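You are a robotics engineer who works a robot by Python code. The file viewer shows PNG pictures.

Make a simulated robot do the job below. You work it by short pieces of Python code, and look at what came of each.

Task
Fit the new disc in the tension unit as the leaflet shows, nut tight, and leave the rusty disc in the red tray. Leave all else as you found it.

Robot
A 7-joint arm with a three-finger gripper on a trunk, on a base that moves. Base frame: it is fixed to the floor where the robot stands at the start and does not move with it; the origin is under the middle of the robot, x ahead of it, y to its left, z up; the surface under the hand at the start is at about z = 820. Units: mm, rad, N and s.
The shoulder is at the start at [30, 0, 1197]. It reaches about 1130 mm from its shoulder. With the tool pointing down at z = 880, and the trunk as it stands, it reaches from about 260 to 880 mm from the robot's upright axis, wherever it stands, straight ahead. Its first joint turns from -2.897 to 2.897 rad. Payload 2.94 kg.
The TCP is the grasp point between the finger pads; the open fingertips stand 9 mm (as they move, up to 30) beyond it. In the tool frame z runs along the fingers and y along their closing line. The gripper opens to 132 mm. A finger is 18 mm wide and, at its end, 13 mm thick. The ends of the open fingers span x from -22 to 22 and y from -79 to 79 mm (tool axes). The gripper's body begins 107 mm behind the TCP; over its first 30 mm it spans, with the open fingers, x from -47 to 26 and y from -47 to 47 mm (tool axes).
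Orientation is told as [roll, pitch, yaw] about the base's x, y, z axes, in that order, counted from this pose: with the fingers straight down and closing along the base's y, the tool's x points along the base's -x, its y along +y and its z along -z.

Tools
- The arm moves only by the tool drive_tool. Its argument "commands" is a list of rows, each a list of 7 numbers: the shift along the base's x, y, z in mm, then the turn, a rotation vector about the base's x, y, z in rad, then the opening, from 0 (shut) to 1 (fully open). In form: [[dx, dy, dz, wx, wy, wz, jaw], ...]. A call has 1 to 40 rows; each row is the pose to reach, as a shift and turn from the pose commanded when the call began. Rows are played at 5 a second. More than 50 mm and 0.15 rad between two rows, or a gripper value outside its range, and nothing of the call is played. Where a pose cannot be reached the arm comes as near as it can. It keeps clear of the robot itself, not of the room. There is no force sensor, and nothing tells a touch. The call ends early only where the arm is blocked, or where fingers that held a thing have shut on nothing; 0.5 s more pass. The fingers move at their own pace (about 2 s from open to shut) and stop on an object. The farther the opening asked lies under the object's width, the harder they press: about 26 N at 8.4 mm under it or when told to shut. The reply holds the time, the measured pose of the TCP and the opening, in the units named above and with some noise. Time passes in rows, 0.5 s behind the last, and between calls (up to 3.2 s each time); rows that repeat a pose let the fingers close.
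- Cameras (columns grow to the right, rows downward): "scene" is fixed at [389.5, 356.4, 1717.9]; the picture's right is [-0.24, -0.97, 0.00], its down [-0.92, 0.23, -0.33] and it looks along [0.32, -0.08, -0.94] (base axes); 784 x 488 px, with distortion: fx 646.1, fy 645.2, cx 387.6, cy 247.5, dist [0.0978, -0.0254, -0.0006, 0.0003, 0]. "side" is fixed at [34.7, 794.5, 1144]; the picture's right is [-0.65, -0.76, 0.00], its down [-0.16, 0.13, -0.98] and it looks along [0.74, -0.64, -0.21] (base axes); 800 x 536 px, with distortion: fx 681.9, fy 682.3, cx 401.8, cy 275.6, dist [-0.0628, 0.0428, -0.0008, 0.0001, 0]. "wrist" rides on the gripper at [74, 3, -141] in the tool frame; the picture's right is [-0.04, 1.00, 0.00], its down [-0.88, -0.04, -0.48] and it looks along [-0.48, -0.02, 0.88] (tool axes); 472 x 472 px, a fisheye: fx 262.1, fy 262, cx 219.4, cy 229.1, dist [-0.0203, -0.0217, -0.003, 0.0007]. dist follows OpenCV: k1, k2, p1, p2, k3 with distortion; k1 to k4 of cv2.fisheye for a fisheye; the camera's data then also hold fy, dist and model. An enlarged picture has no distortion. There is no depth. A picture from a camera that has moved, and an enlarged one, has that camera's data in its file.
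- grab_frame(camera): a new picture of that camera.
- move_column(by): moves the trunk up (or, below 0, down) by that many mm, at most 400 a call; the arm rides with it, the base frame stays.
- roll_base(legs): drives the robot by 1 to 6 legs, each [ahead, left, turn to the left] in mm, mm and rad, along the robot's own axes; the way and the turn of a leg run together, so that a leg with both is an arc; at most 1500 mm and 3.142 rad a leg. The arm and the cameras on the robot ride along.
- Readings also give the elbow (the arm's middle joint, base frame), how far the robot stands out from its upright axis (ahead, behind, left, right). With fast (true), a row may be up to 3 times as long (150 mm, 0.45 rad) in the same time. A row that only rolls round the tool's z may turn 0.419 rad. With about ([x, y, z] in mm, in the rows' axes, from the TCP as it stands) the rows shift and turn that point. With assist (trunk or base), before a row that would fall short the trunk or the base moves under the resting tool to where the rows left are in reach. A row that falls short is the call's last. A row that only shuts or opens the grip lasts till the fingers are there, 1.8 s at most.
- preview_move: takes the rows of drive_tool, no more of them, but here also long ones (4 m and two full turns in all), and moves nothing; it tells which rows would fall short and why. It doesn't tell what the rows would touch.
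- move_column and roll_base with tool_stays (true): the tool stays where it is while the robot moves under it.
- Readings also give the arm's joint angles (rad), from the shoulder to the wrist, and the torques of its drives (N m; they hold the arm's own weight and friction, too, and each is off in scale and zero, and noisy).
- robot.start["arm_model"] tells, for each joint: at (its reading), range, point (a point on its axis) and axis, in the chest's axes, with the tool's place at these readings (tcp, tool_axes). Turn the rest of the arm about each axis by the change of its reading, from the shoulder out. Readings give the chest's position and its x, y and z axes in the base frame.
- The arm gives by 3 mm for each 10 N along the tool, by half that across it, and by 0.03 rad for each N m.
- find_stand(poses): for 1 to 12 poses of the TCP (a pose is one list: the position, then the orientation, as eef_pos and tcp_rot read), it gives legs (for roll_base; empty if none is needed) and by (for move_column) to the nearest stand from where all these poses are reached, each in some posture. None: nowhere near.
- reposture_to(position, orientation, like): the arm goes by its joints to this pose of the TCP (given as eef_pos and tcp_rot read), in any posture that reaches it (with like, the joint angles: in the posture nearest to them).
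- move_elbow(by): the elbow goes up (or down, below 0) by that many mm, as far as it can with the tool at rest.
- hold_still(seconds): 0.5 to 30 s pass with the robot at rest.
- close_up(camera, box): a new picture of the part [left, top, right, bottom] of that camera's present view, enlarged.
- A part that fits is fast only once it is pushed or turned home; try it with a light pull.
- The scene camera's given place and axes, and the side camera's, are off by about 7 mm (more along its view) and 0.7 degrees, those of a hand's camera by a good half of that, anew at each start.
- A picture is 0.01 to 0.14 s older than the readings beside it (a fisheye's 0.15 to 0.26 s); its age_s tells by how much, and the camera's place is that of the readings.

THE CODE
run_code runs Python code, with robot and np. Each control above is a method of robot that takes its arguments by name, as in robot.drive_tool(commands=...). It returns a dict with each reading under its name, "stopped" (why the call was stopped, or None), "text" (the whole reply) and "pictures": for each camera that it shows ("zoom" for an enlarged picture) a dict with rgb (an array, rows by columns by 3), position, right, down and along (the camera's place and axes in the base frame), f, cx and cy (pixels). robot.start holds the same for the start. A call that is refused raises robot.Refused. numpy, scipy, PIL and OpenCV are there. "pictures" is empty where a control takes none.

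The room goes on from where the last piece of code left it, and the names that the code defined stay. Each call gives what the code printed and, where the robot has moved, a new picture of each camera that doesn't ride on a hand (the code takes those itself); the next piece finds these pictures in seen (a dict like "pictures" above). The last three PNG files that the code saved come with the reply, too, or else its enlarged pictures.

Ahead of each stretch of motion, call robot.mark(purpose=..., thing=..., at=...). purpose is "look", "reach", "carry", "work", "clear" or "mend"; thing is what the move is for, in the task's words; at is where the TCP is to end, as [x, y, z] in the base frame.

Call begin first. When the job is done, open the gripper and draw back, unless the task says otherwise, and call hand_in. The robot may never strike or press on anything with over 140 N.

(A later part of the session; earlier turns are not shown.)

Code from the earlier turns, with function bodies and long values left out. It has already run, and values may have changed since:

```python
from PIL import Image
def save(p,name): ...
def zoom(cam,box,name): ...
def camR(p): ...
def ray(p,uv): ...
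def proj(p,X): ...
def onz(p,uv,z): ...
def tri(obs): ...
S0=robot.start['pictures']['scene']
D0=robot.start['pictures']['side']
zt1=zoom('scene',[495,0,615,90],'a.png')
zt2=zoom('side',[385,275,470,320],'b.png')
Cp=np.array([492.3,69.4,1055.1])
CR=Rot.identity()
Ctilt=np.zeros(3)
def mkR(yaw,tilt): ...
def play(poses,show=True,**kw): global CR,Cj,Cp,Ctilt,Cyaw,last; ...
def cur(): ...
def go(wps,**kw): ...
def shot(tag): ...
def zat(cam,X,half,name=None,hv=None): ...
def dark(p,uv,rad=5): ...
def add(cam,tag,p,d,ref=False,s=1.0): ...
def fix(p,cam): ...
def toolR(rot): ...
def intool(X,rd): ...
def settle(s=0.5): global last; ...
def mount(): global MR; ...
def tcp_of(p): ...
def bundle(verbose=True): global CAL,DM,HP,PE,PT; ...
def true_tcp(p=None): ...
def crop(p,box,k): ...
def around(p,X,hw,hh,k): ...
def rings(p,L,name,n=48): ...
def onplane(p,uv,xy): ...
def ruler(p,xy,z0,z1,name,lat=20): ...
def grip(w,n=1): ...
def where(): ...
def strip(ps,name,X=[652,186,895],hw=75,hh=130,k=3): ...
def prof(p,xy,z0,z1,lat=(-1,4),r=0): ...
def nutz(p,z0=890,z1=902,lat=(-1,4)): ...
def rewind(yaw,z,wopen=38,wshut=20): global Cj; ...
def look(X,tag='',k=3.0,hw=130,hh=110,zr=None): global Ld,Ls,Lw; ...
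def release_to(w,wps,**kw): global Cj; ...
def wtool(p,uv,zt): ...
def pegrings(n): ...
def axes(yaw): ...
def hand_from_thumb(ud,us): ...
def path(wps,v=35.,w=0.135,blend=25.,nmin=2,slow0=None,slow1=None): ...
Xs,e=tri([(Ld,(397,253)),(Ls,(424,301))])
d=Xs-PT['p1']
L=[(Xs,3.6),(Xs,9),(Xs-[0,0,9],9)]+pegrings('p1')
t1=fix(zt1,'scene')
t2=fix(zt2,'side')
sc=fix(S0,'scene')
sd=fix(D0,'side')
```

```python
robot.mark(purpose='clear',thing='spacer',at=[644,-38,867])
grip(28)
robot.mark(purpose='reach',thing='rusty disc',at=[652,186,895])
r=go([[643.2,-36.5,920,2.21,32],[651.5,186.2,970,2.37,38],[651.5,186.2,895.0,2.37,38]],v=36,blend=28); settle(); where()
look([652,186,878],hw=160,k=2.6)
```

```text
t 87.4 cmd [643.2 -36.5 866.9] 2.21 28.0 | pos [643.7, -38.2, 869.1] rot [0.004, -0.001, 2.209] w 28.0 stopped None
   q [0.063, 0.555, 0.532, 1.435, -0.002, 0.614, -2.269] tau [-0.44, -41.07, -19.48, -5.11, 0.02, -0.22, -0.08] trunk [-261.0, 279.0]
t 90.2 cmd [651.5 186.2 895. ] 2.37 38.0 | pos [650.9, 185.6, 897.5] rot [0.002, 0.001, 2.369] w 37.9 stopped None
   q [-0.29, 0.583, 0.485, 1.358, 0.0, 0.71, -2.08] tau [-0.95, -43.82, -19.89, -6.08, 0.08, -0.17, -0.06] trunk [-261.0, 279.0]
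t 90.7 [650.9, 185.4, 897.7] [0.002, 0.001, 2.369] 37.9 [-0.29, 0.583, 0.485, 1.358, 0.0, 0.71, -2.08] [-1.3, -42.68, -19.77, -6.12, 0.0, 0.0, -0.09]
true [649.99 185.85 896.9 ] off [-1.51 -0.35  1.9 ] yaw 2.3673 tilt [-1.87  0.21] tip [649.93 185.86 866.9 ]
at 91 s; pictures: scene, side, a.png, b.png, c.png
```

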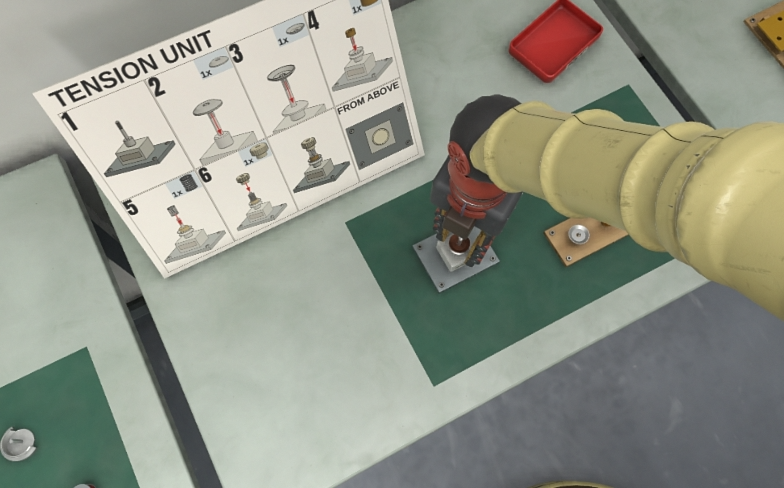

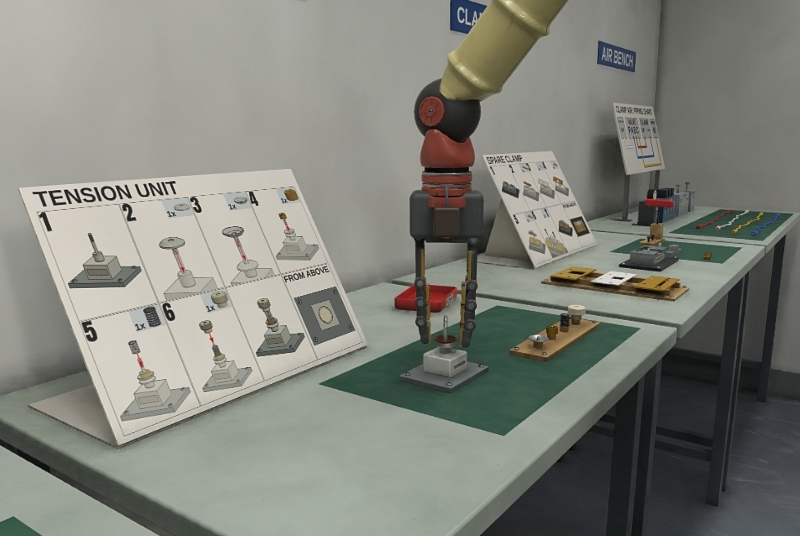

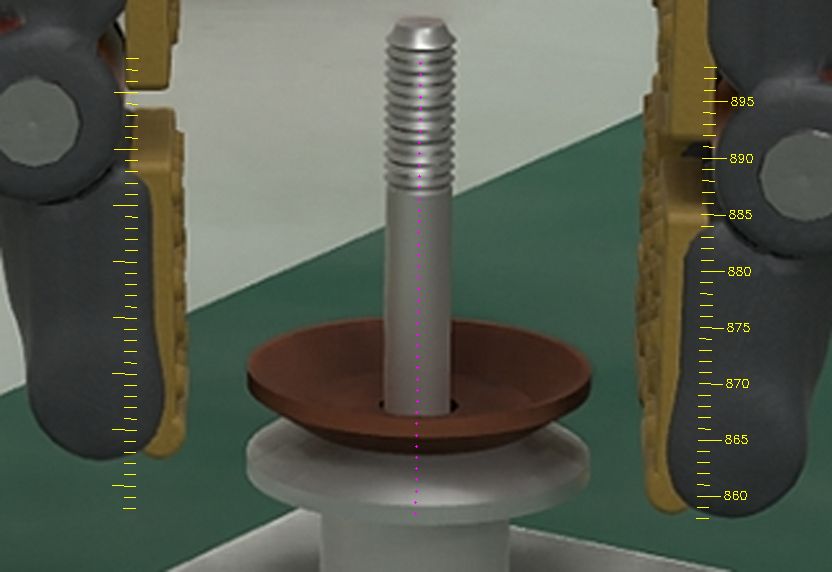

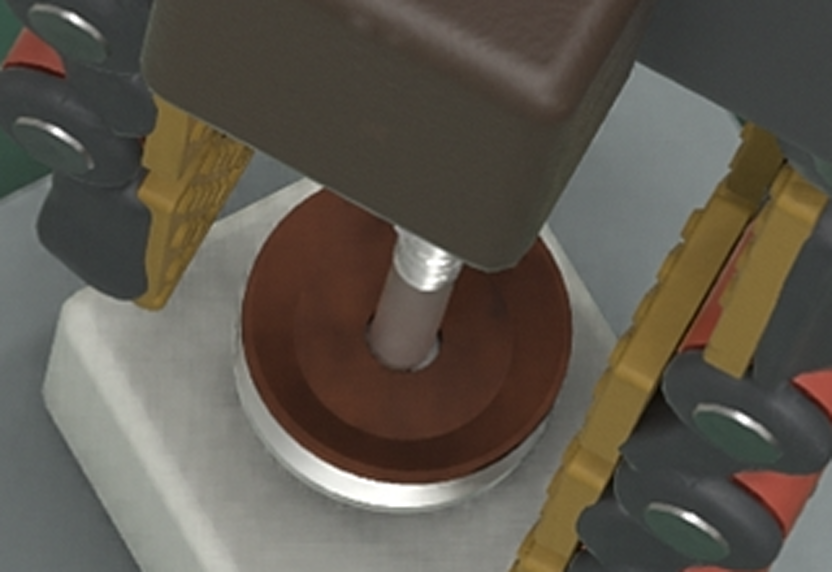

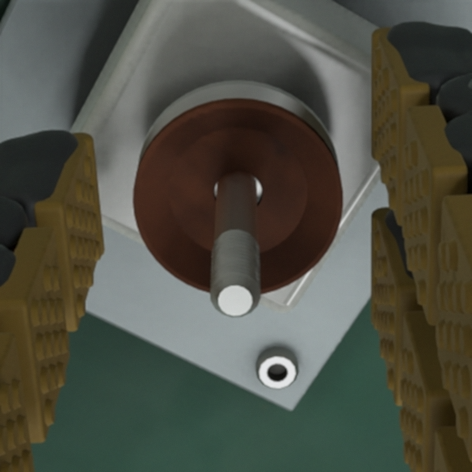

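```python
hand_from_thumb((35,122),(53,143)); print(wtool(Lw,(234,300),895-901.7),wtool(Lw,(238,195),895-871))
r=grip(22)
look([652,186,878],hw=160,k=2.6)
def prev(poses):
    rows=[]
    for p in poses:
        R=mkR(p[3],np.array([p[5],p[6],0.]) if len(p)>5 else Ctilt)
        rows.append([float(v) for v in list(np.array(p[:3])-Cp)+list((R*CR.inv()).as_rotvec())+[p[4]/132.]])
    return robot.preview_move(commands=rows)['text']
for th in (0.2,0.25,0.3,0.35,0.4):
    D=np.array([946,-52,831.]); T=D-24*np.array([np.sin(th),0,-np.cos(th)])
    print(th,prev([[651.5,186.2,972,2.37,22],[T[0]-5,T[1],T[2]+50,2.37,22,0,-th],[*T,2.37,22,0,-th]]))
```

```text
axis xy [652.11 186.42] off [0.61 0.22] tip z 866.20 tip-cmd -28.80 [0.0, 0.0]
[ 0.96  0.45 -6.7 ] [ 1.5   0.81 24.  ]
t 92.2 cmd [651.5 186.2 895. ] 2.37 22.0 | pos [650.8, 185.8, 898.0] rot [0.004, -0.001, 2.369] w 27.7 stopped None
   q [-0.288, 0.586, 0.483, 1.354, 0.0, 0.716, -2.08] tau [-0.71, -43.48, -20.5, -7.09, -0.28, -0.4, -0.08] trunk [-261.0, 279.0]
0.2 every row is in reach
0.25 every row is in reach
0.3 every row is in reach
0.35 every row is in reach
0.4 every row is in reach
at 92 s; pictures: scene, side, a.png, b.png, c.png
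```

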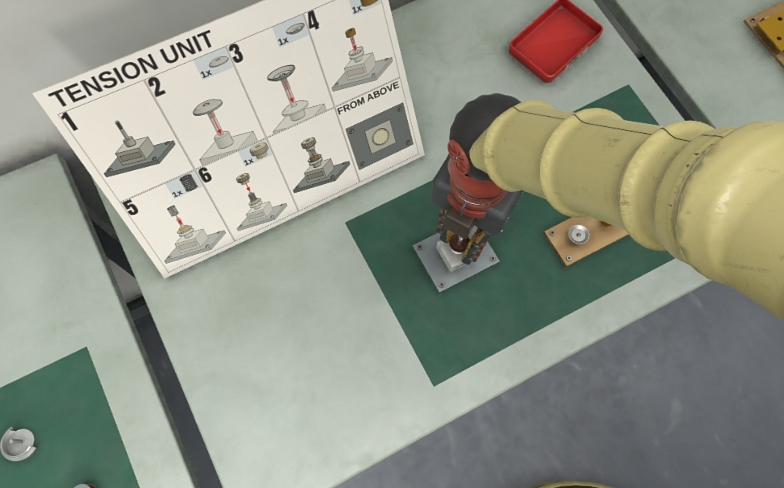

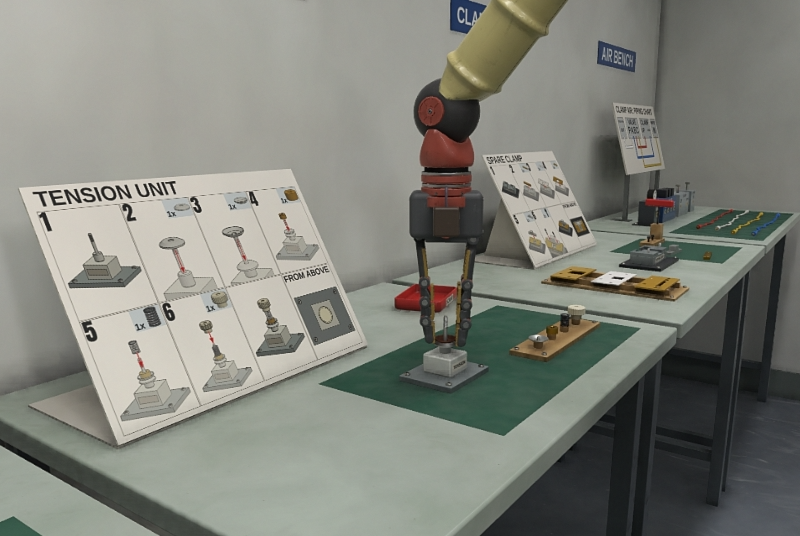

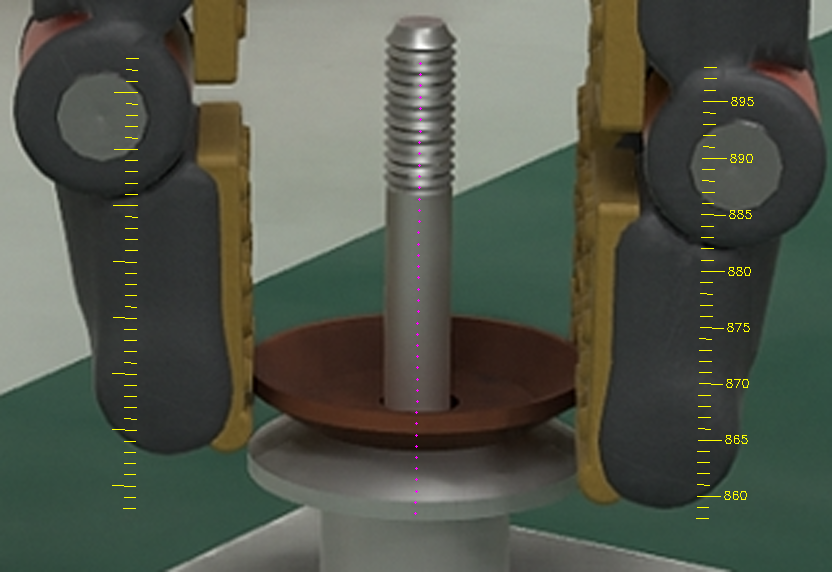

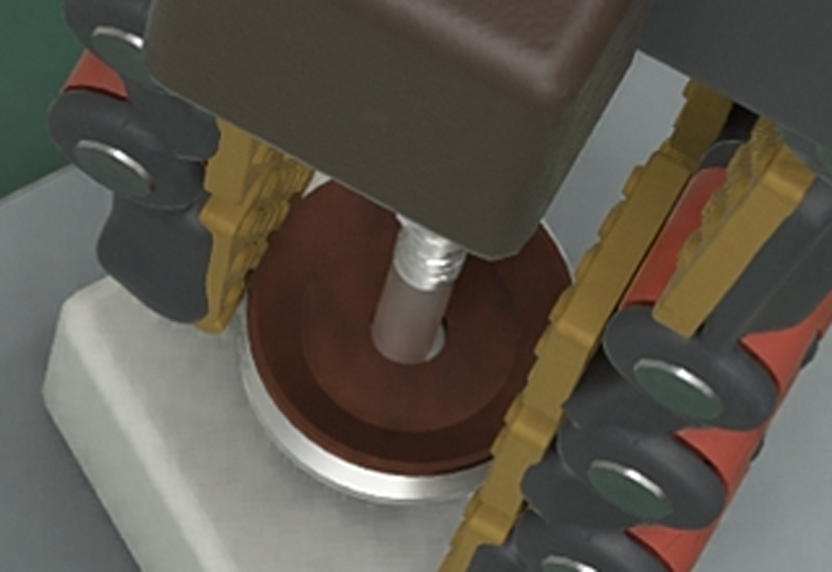

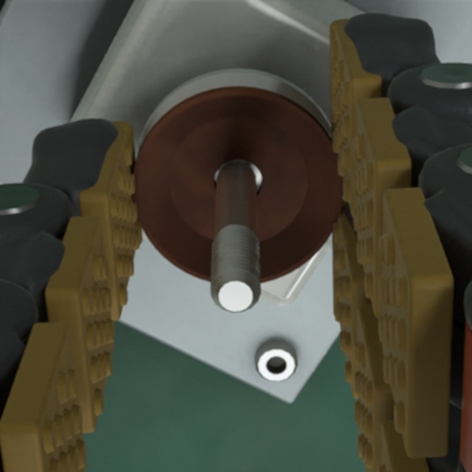

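```python
th=0.26; tx,ty=th*0.496,-th*0.868
print(mkR(2.09,[tx,ty,0]).apply([0,0,-1]))
W=[[651.7,186.6,972,2.37,22,0,0],[938,-49,925,2.09,22,tx,ty],[942.3,-46.5,859,2.09,22,tx,ty]]
ps=path(W,v=32,blend=28,slow0=(36,10),slow1=(15,10))
pv=prev(ps); print(len(ps),pv)
if pv.startswith('every'):
    robot.mark(purpose='carry',thing='rusty disc',at=[943,-47,856])
    r=play(ps); where()
    look([949,-44,845],hw=220,hh=170,k=1.9)
```

```text
[ 0.22  0.13 -0.97]
24 every row is in reach
t 97.4 cmd [942.3 -46.5 859. ] 2.09 22.0 | pos [946.0, -49.0, 860.2] rot [-0.261, 0.0, 2.095] w 27.7 stopped None
   q [0.098, 1.396, 0.059, 0.442, 0.178, 1.033, -2.267] tau [-0.84, -59.69, -24.12, -9.17, 0.46, -0.81, -0.16] trunk [-261.0, 279.0]
true [946.64 -48.73 861.01] off [ 4.34 -2.23  2.01] yaw 2.1067 tilt [220.5  129.59] tip [953.25 -44.84 832.01]
at 97 s; pictures: scene, side, a.png, b.png, c.png
```

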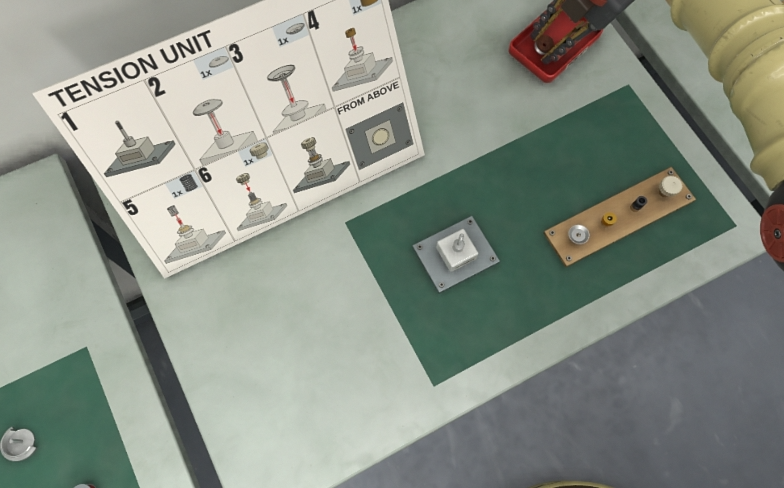

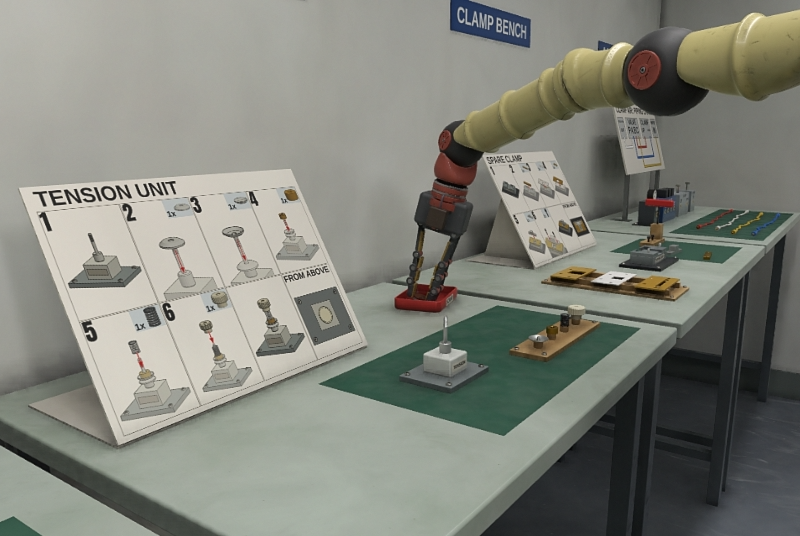

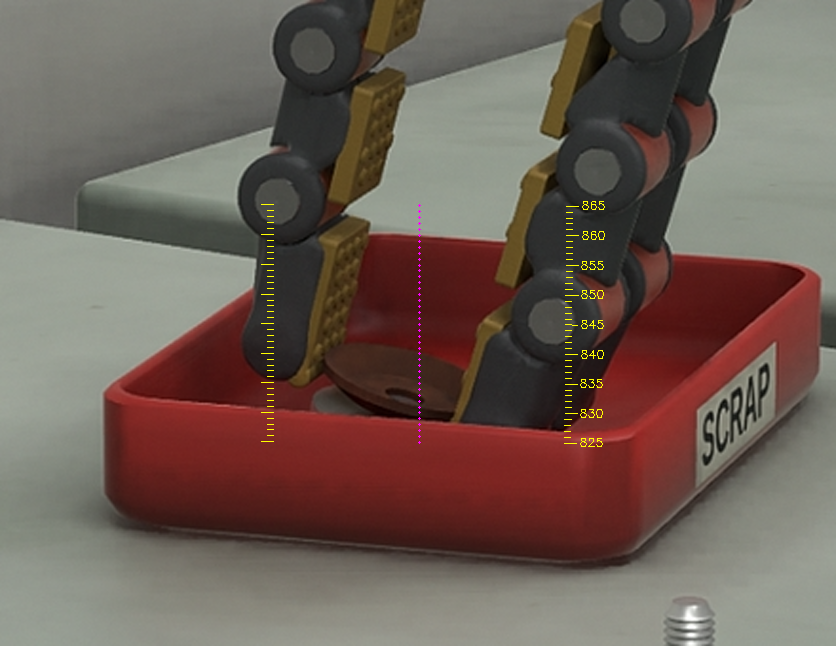

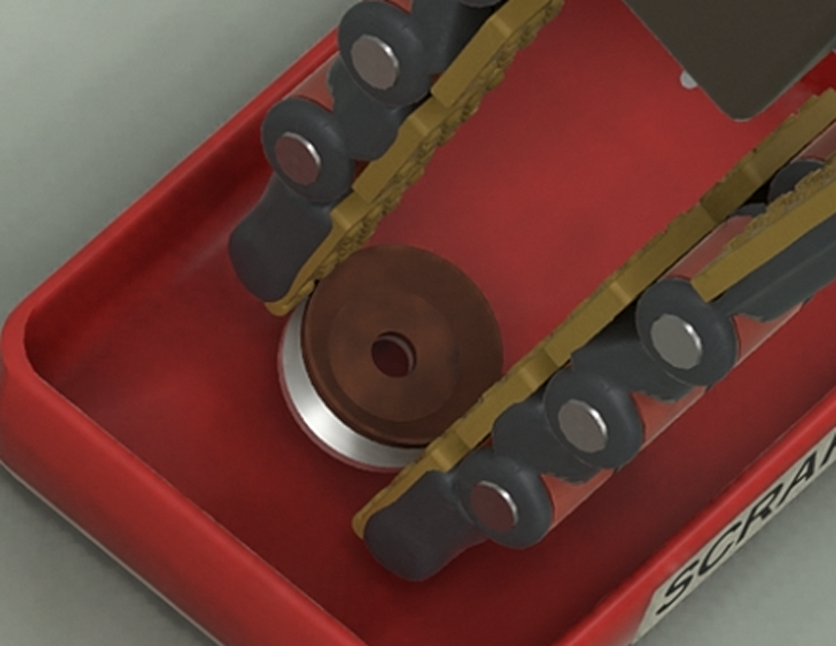

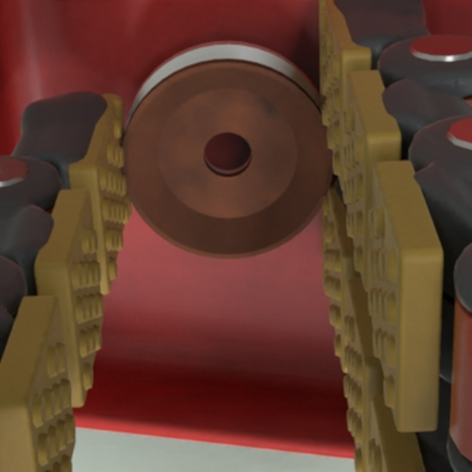

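```python
Qd=around(fix(zat('side',[652,186,870],66),'side'),[652,186,875],130,150,2.2); Qs=around(fix(zat('scene',[652,186,870],65),'scene'),[652,186,870],130,150,2.2)
Image.fromarray(np.hstack([Qd['rgb'],Qs['rgb']])).save('a.png')
X=[953,-44,832]
Td=around(fix(zat('side',X,66),'side'),X,100,70,4.5); Ts=around(fix(zat('scene',X,65),'scene'),X,100,80,4.5); save(Td,'b.png'); save(Ts,'c.png')
print(tri([(Ld,(405,396)),(Ls,(393,353))]),tri([(Ld,(277,202)),(Ls,(296,157))]),tri([(Ld,(549,320)),(Ls,(492,505))]))
```

```text
(array([953.94, -45.19, 831.68]), [0.2, 0.2]) (array([965.55, -27.25, 865.23]), [0.2, 0.2]) (array([914.86, -41.06, 852.18]), [0.1, 0.1])
at 97 s; pictures: a.png, b.png, c.png
```

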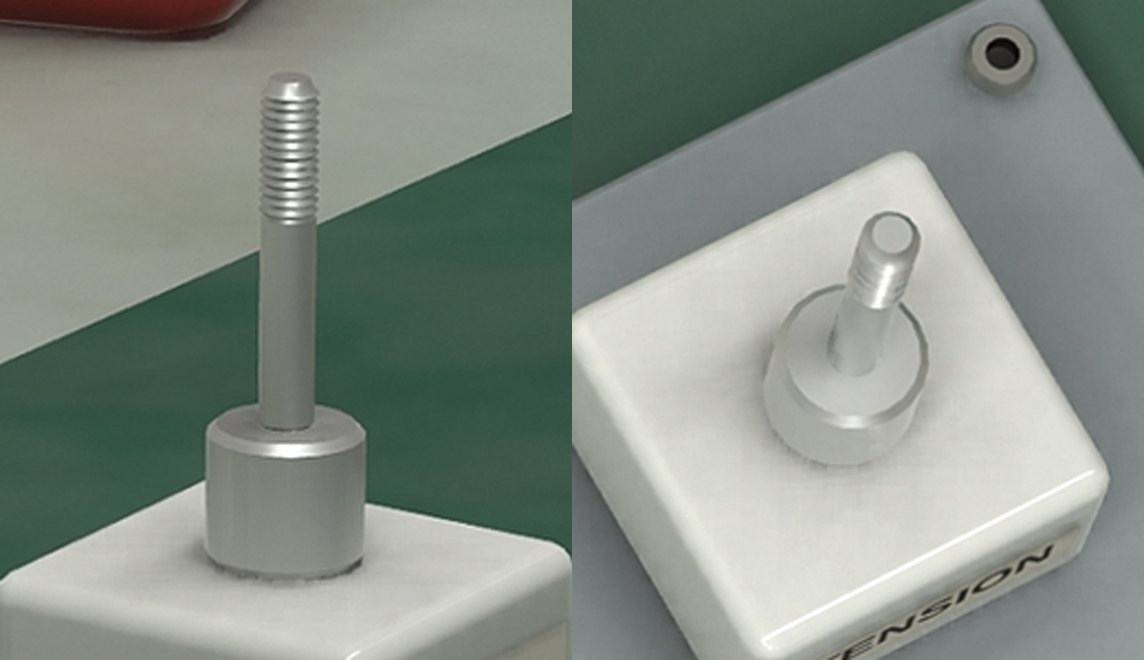

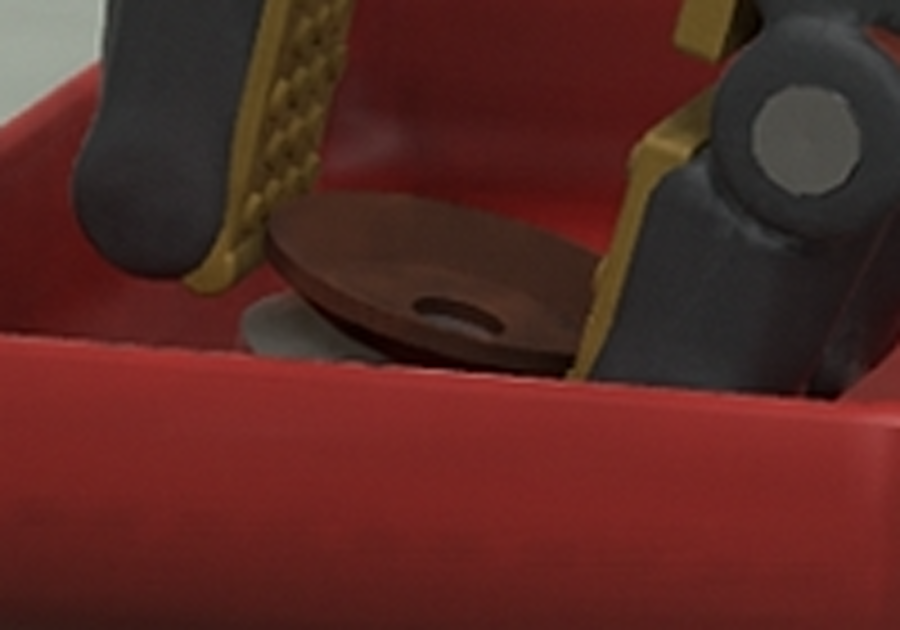

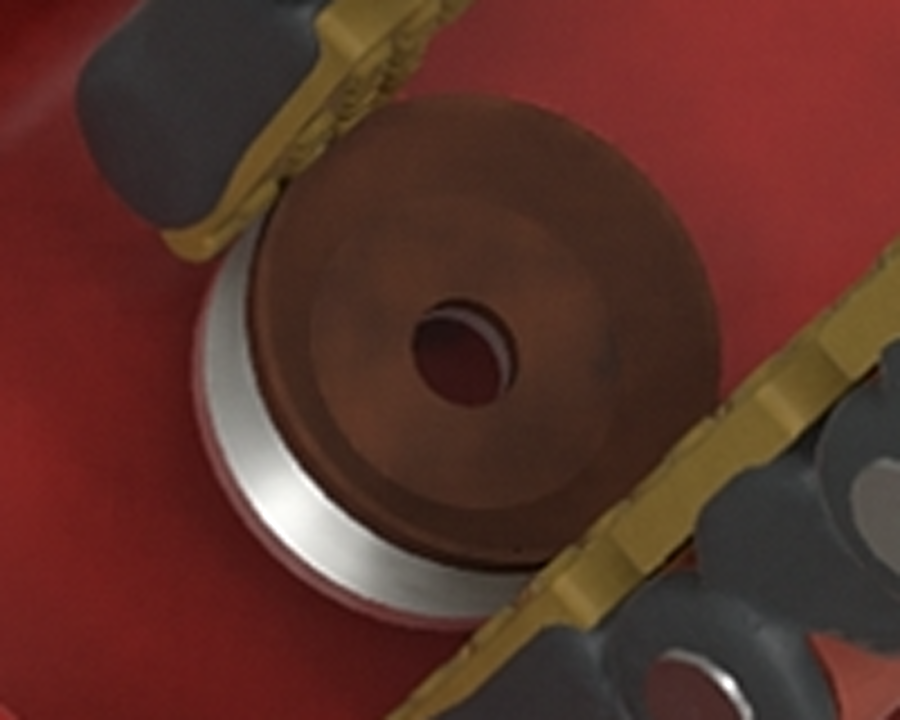

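```python
robot.mark(purpose='mend',thing='lower disc clinging to the rusty disc',at=[946,-49,860])
settle(12)
Td=around(fix(zat('side',X,66),'side'),X,100,70,4.5); Ts=around(fix(zat('scene',X,65),'scene'),X,100,80,4.5); save(Td,'b.png'); save(Ts,'c.png')
```

```text
t 109.4 [944.1, -49.3, 860.3] [-0.259, 0.0, 2.095] 27.7 [0.098, 1.384, 0.068, 0.452, 0.178, 1.025, -2.269] [-1.19, -58.92, -23.92, -8.99, 0.35, -0.68, -0.1]
at 109 s; pictures: scene, side, b.png, c.png
```

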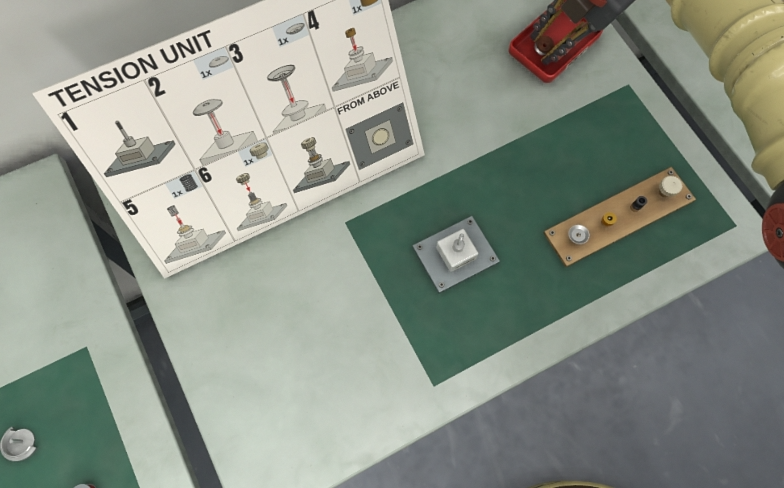

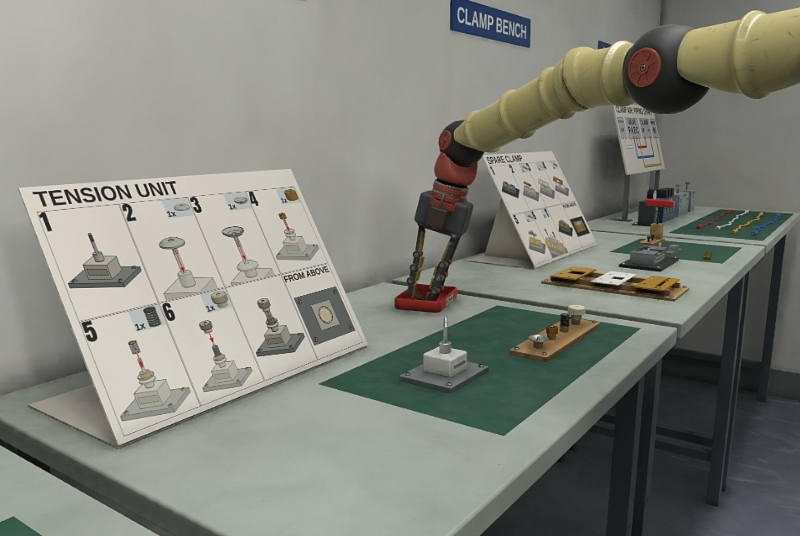

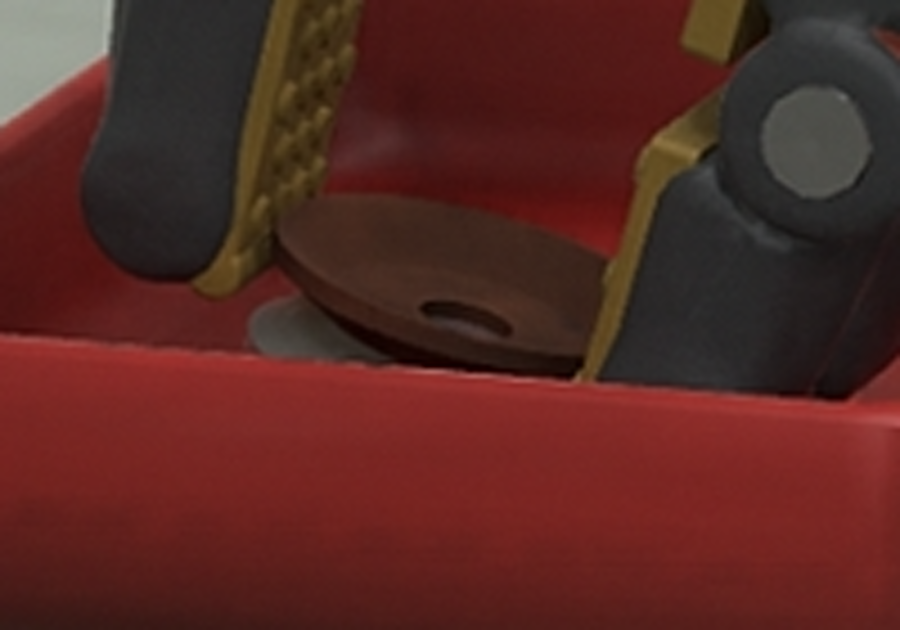

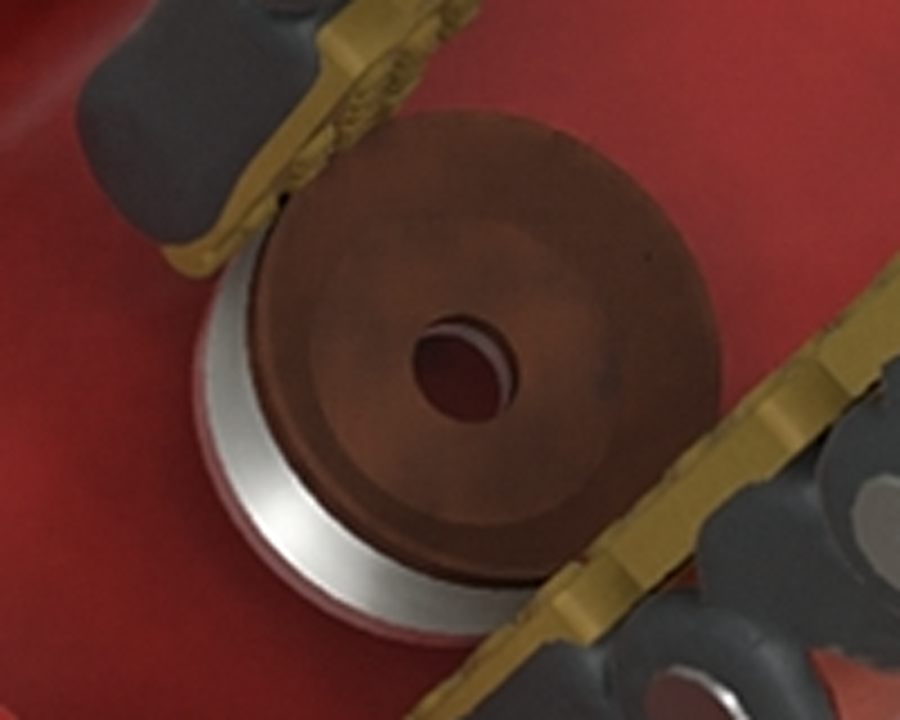

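```python
robot.mark(purpose='mend',thing='lower disc clinging to the rusty disc',at=[652,186,895])
W=[[938,-49,935,2.09,22,tx,ty],[651.5,186.2,985,2.37,22,0,0],[651.5,186.2,942,2.37,22,0,0]]
ps=path(W,v=28,blend=28,slow0=(10,10),slow1=(10,10)); r=play(ps); settle(); where()
look([652,186,908],hw=160,k=2.6)
```

```text
t 114.3 cmd [651.5 186.2 942. ] 2.37 22.0 | pos [652.5, 186.1, 943.6] rot [0.005, 0.0, 2.372] w 27.7 stopped None
   q [-0.288, 0.515, 0.478, 1.36, -0.002, 0.785, -2.082] tau [-0.96, -42.19, -20.51, -6.99, -0.13, -0.18, -0.17] trunk [-261.0, 279.0]
t 114.8 [652.2, 186.0, 943.8] [0.005, 0.0, 2.372] 27.7 [-0.288, 0.515, 0.48, 1.36, -0.002, 0.785, -2.082] [-1.36, -41.43, -20.63, -6.92, -0.05, -0.06, -0.1]
true [652.73 185.62 944.19] off [ 1.23 -0.58  2.19] yaw 2.3699 tilt [-1.28 -1.21] tip [652.69 185.58 914.19]
at 115 s; pictures: scene, side, a.png, b.png, c.png
```

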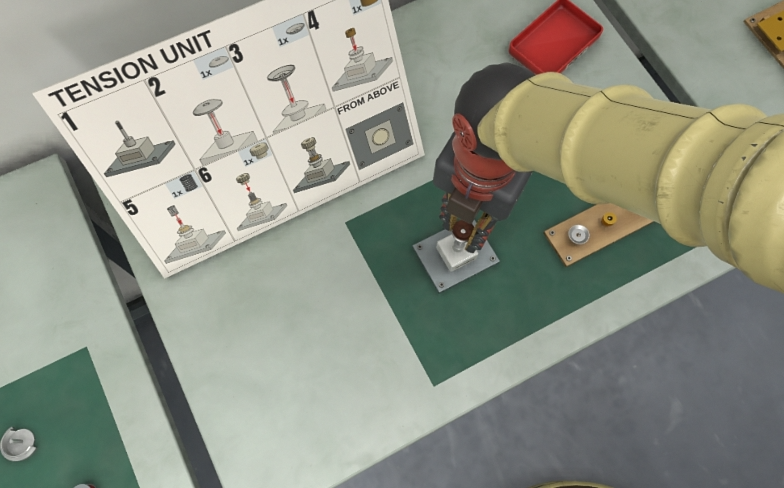

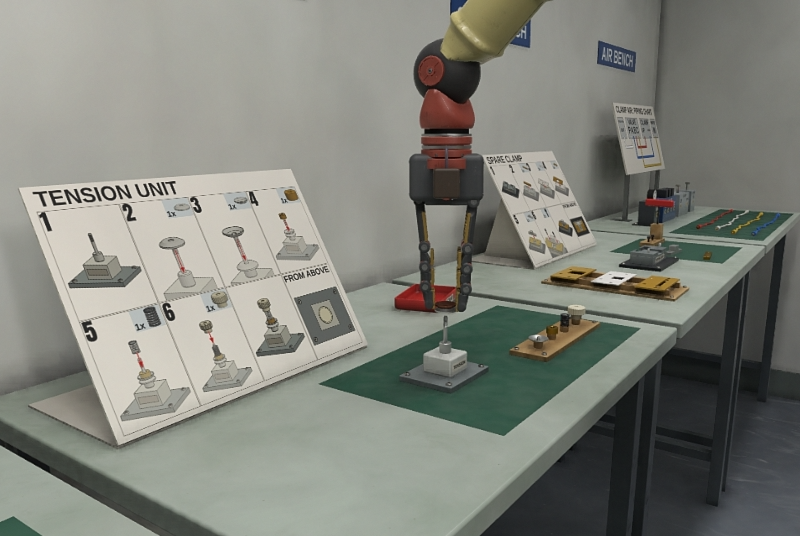

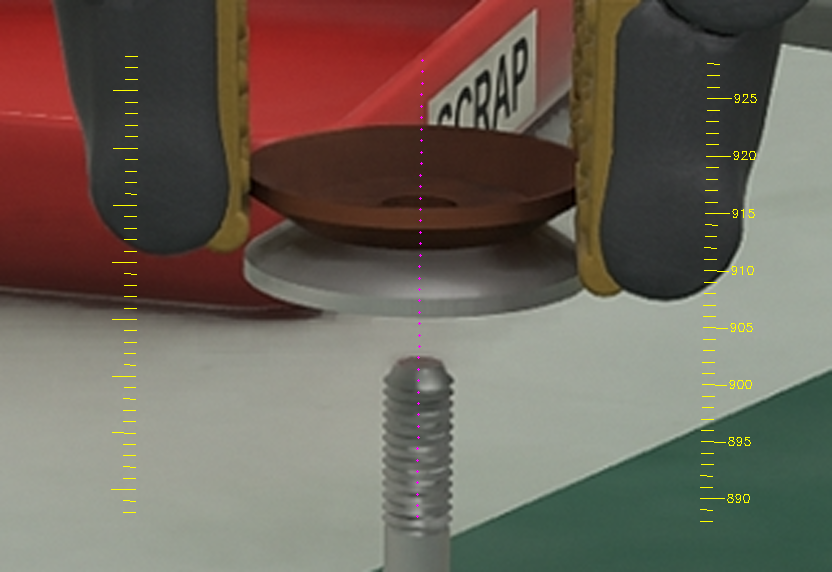

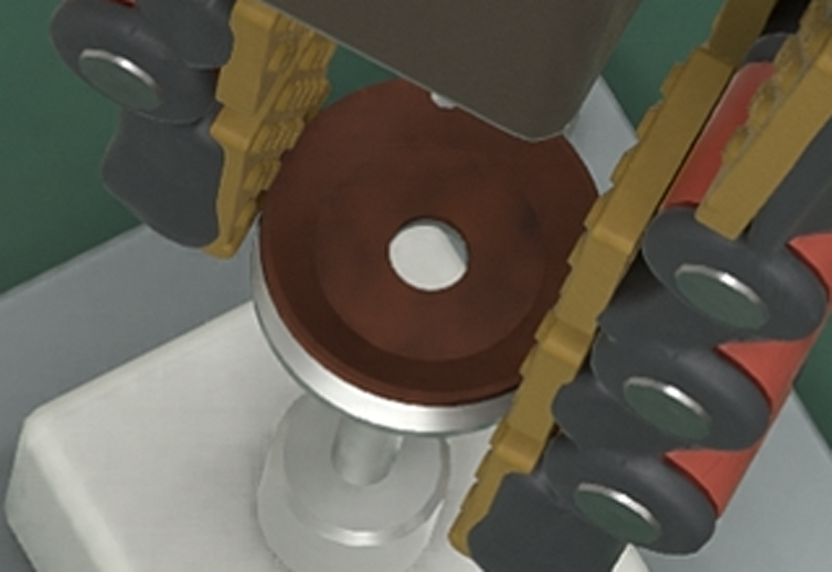

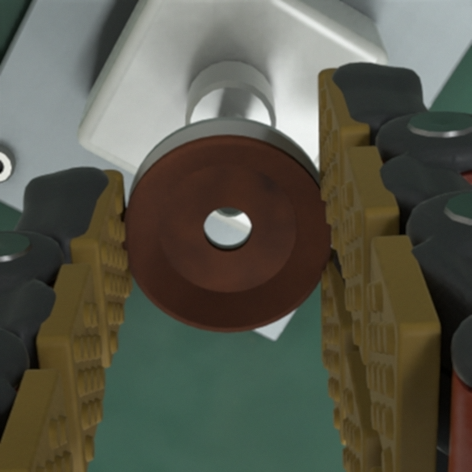

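```python
ST=np.array([651.85,186.15])
Xh,e=tri([(Ld,(419,206)),(Ls,(428,253))]); print(Xh,e,Xh[:2]-ST)
Xl=Xh+[0.1,0.15,-4.8]
c=(0,255,255)
L=[(Xh,3.4),(Xh+[0,0,3.3],14.5),(Xl,14.5,(0,255,0)),(np.r_[ST,901.7],1.8,c),(np.r_[ST,865],2.8,c),(np.r_[ST,864],8,c)]
rings(Ld,L,'a.png'); rings(Ls,L,'b.png')
print(wtool(Lw,(228,229),27))
```

```text
[652.44 185.75 915.13] [0.0, 0.0] [ 0.59 -0.4 ]
[ 0.77  0.84 27.  ]
at 115 s; pictures: a.png, b.png
```

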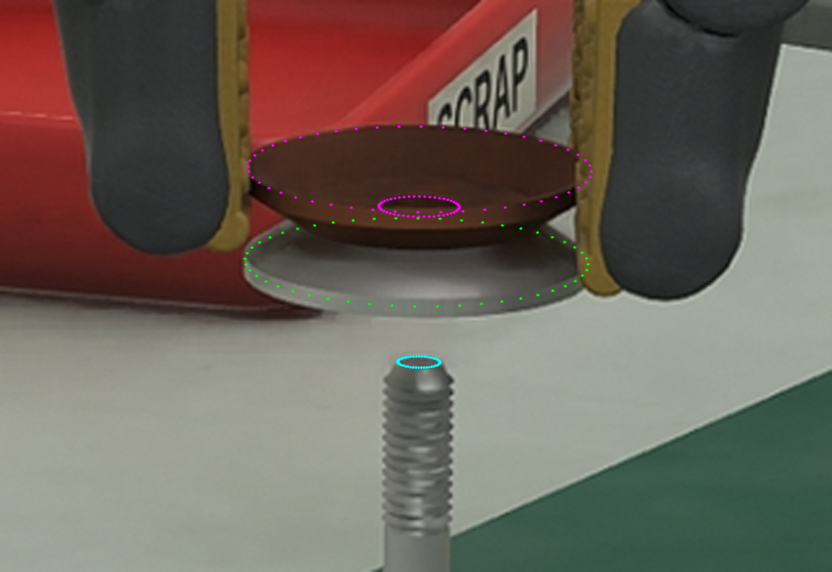

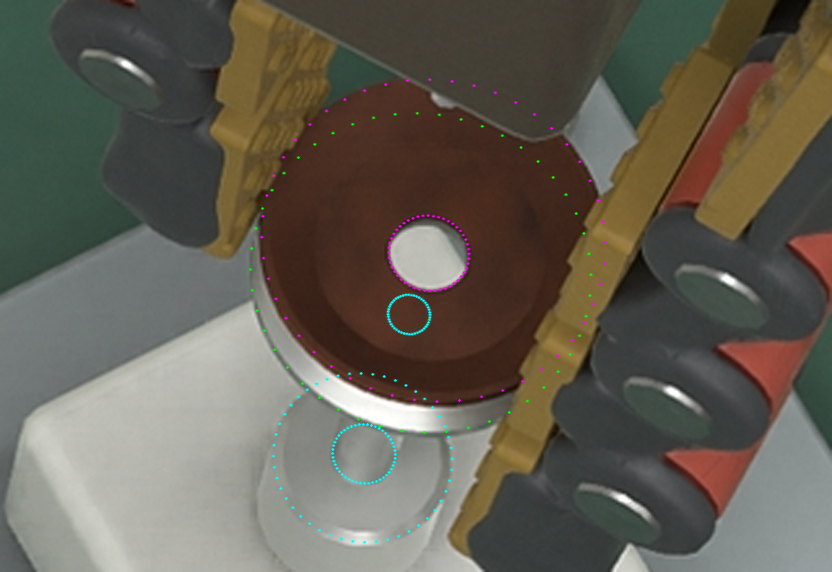

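```python
r=go([[650.9,186.6,936,2.37,22],[650.9,186.6,924,2.37,22],[651.1,186.6,894.6,2.37,22]],v=9,blend=3,slow0=(16,5)); where()
look([652,186,878],hw=160,k=2.6)
```

```text
t 117.0 cmd [651.1 186.6 894.6] 2.37 22.0 | pos [651.2, 185.1, 897.6] rot [0.005, 0.0, 2.372] w 27.7 stopped None
   q [-0.29, 0.574, 0.506, 1.34, -0.002, 0.717, -2.082] tau [-1.67, -41.73, -19.62, -6.57, -0.14, -0.2, -0.01] trunk [-261.0, 279.0]
true [653.19 185.67 897.28] off [ 2.09 -0.93  2.68] yaw 2.3718 tilt [-2.27 -0.81] tip [653.12 185.65 867.28]
at 117 s; pictures: scene, side, a.png, b.png, c.png
```

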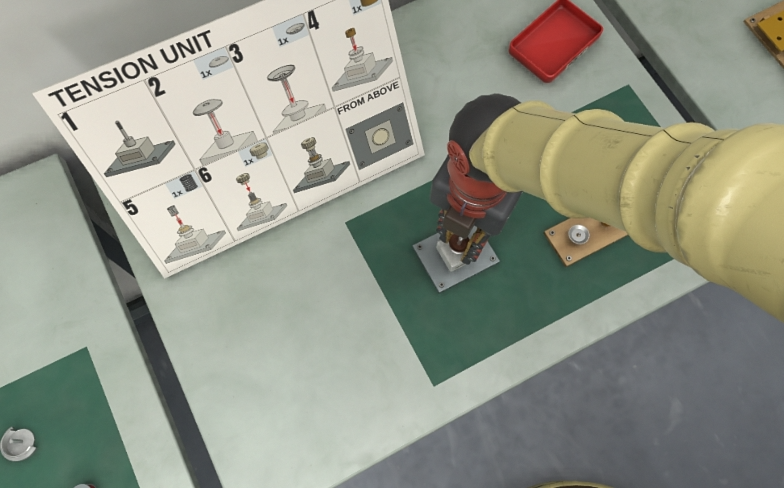

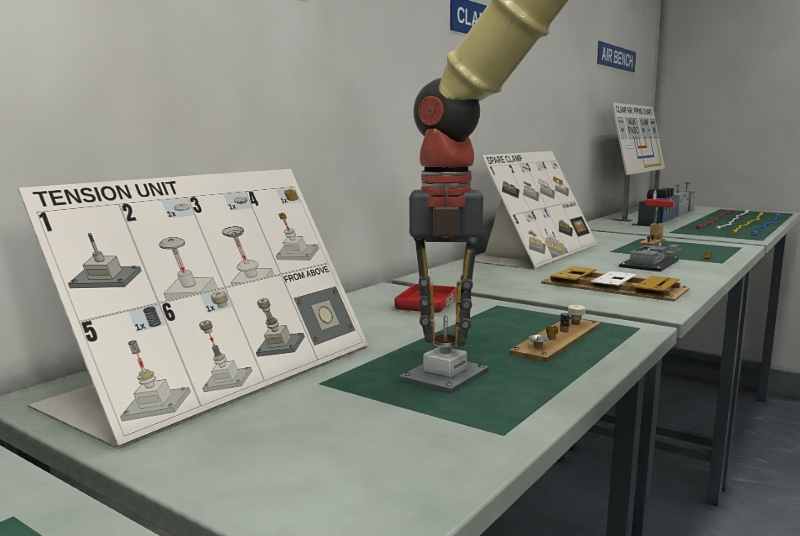

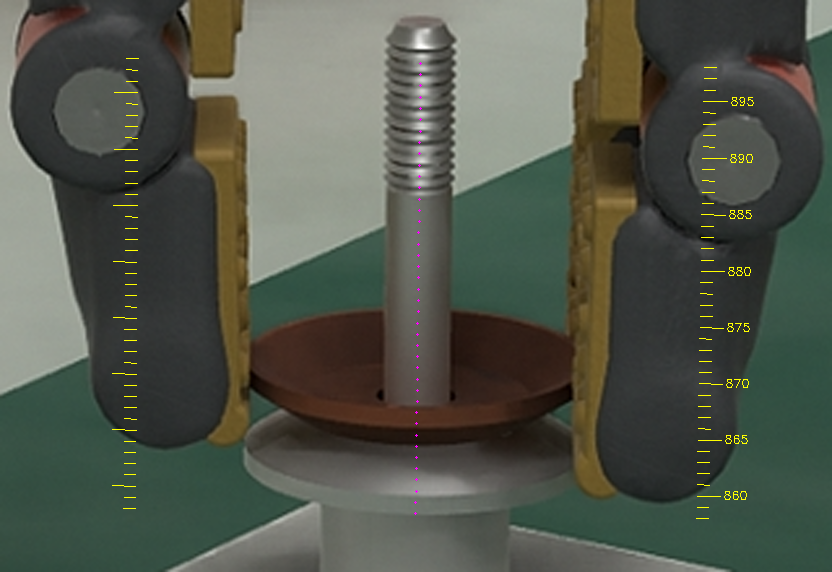

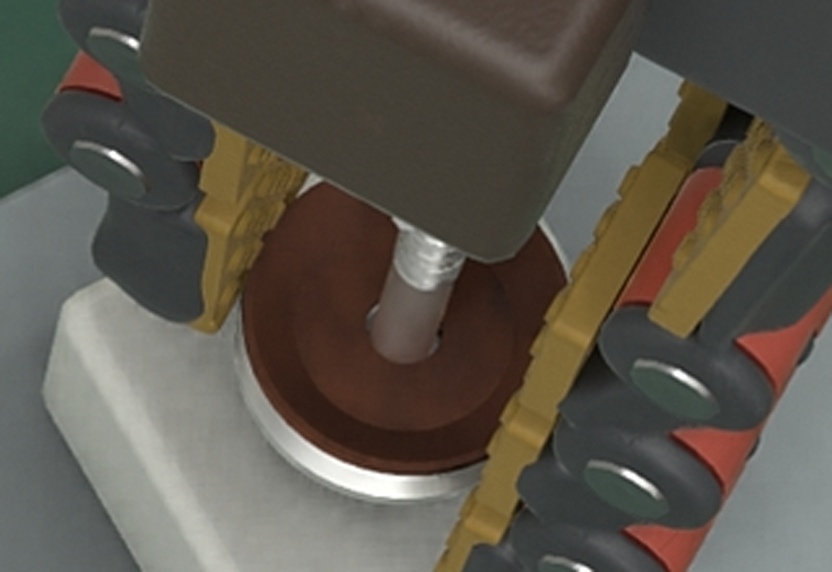

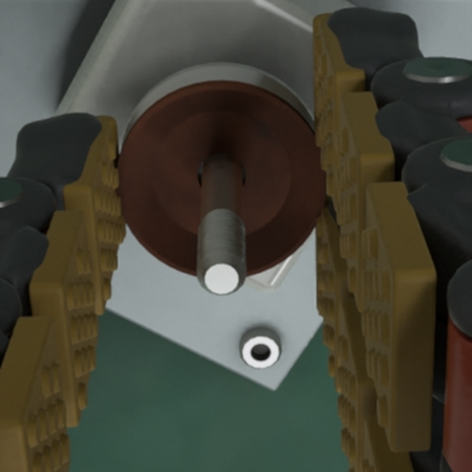

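```python
robot.mark(purpose='mend',thing='rusty disc',at=[652,186,905])
ps=[[651.1,186.6,892.5,2.37,22],[651.1,186.6,890.8,2.37,22]]
ps+=[[651.1,186.6,890.8,y,22] for y in (2.30,2.15,1.95,1.75,1.62,1.58,1.62,1.75,1.95,2.15,2.30,2.37)]
r=play(ps)
zA=zat('side',[652,186,878],66)
r=go([[651.1,186.6,905,2.37,22]],v=4)
look([652,186,878],hw=160,k=2.6)
save(around(fix(zA,'side'),[652,186,878],160,110,2.6),'b.png')
```

```text
t 120.1 cmd [651.1 186.6 890.8] 2.37 22.0 | pos [651.9, 185.0, 896.2] rot [0.003, -0.002, 2.369] w 27.7 stopped None
   q [-0.29, 0.581, 0.51, 1.332, 0.0, 0.719, -2.079] tau [-1.37, -38.25, -18.89, -5.75, 0.11, -1.19, -0.17] trunk [-261.0, 279.0]
t 121.6 cmd [651.1 186.6 905. ] 2.37 22.0 | pos [651.0, 185.2, 907.0] rot [0.005, -0.002, 2.369] w 27.7 stopped None
   q [-0.29, 0.578, 0.469, 1.367, 0.0, 0.726, -2.079] tau [-1.28, -43.17, -19.13, -6.98, -0.17, -0.11, -0.01] trunk [-261.0, 279.0]
at 122 s; pictures: scene, side, a.png, c.png, b.png
```

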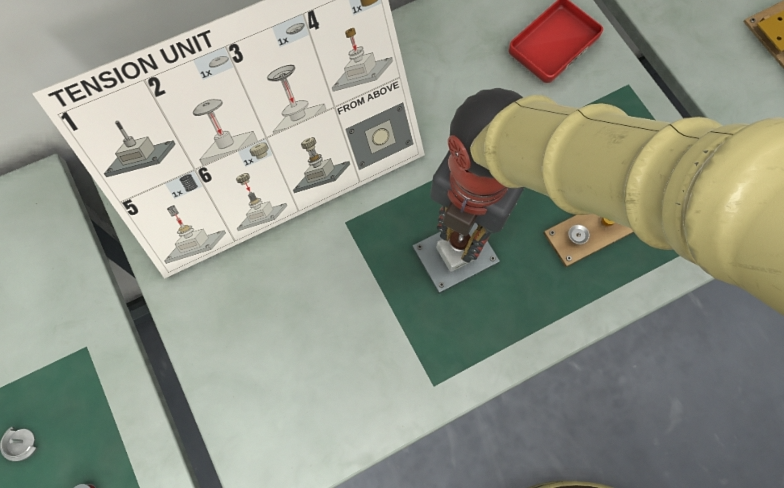

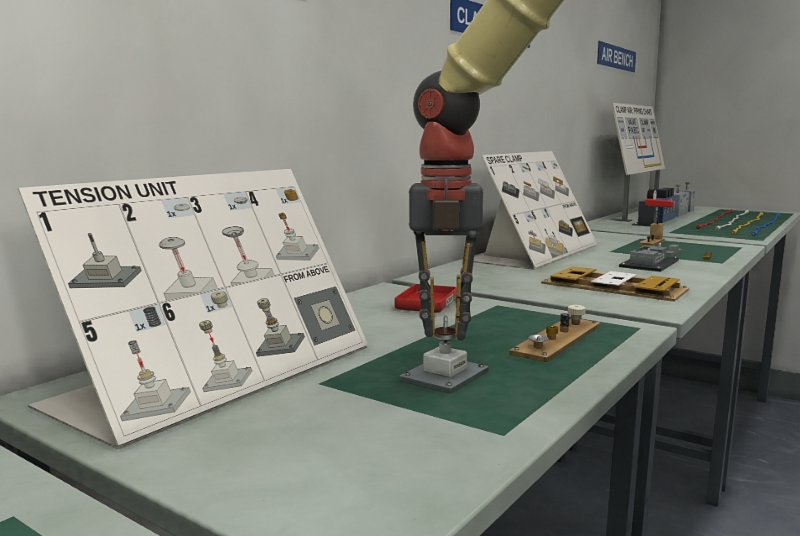

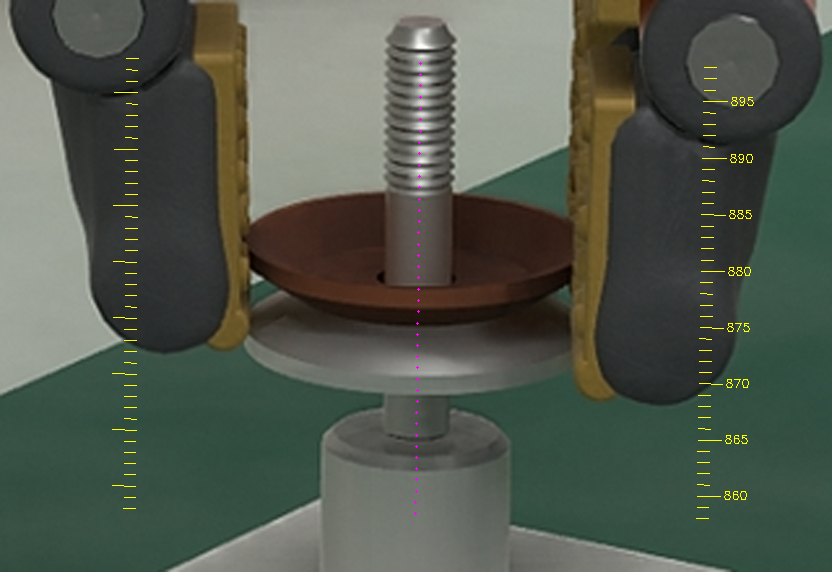

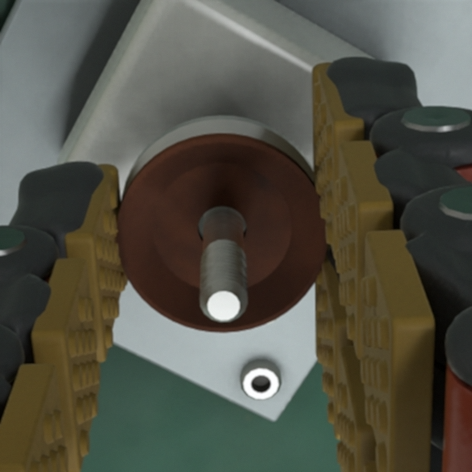

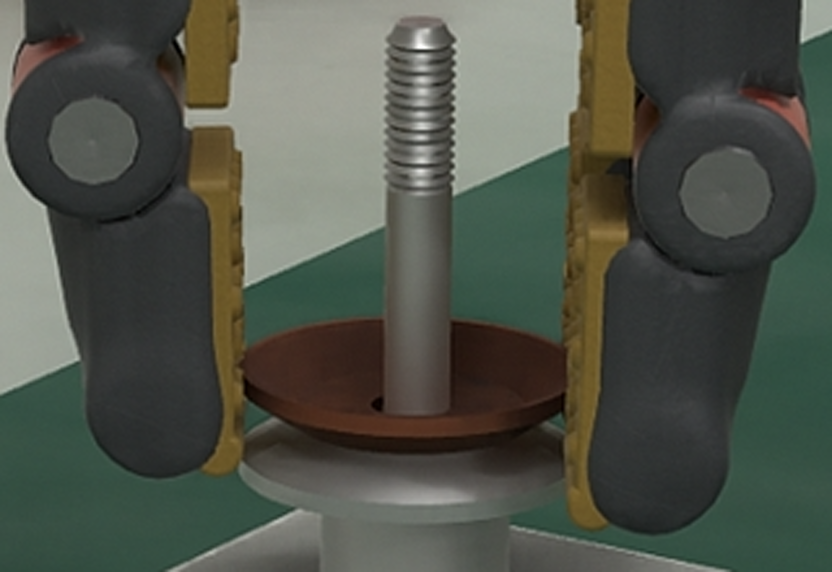

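```python
print(onplane(Ld,(416,279),ST),onplane(Ld,(416,432),ST))
robot.mark(purpose='mend',thing='rusty disc',at=[654,188,929])
r=go([[651.1,186.6,928.4,2.37,22]],v=7); settle()
look([652,186,902],hw=130,k=3.2)
```

```text
[ -0.16 878.92] [ -0.02 865.3 ]
t 123.0 cmd [651.1 186.6 928.4] 2.37 22.0 | pos [650.8, 185.5, 932.3] rot [0.005, 0.0, 2.369] w 27.7 stopped None
   q [-0.29, 0.546, 0.456, 1.375, -0.002, 0.761, -2.079] tau [-1.43, -41.45, -19.94, -6.28, 0.05, 0.0, -0.06] trunk [-261.0, 279.0]
t 123.5 [650.6, 185.5, 932.0] [0.005, 0.0, 2.369] 27.7 [-0.29, 0.546, 0.457, 1.375, -0.002, 0.761, -2.079] [-2.01, -41.94, -20.39, -6.92, 0.01, -0.25, -0.14]
at 124 s; pictures: scene, side, a.png, b.png, c.png
```

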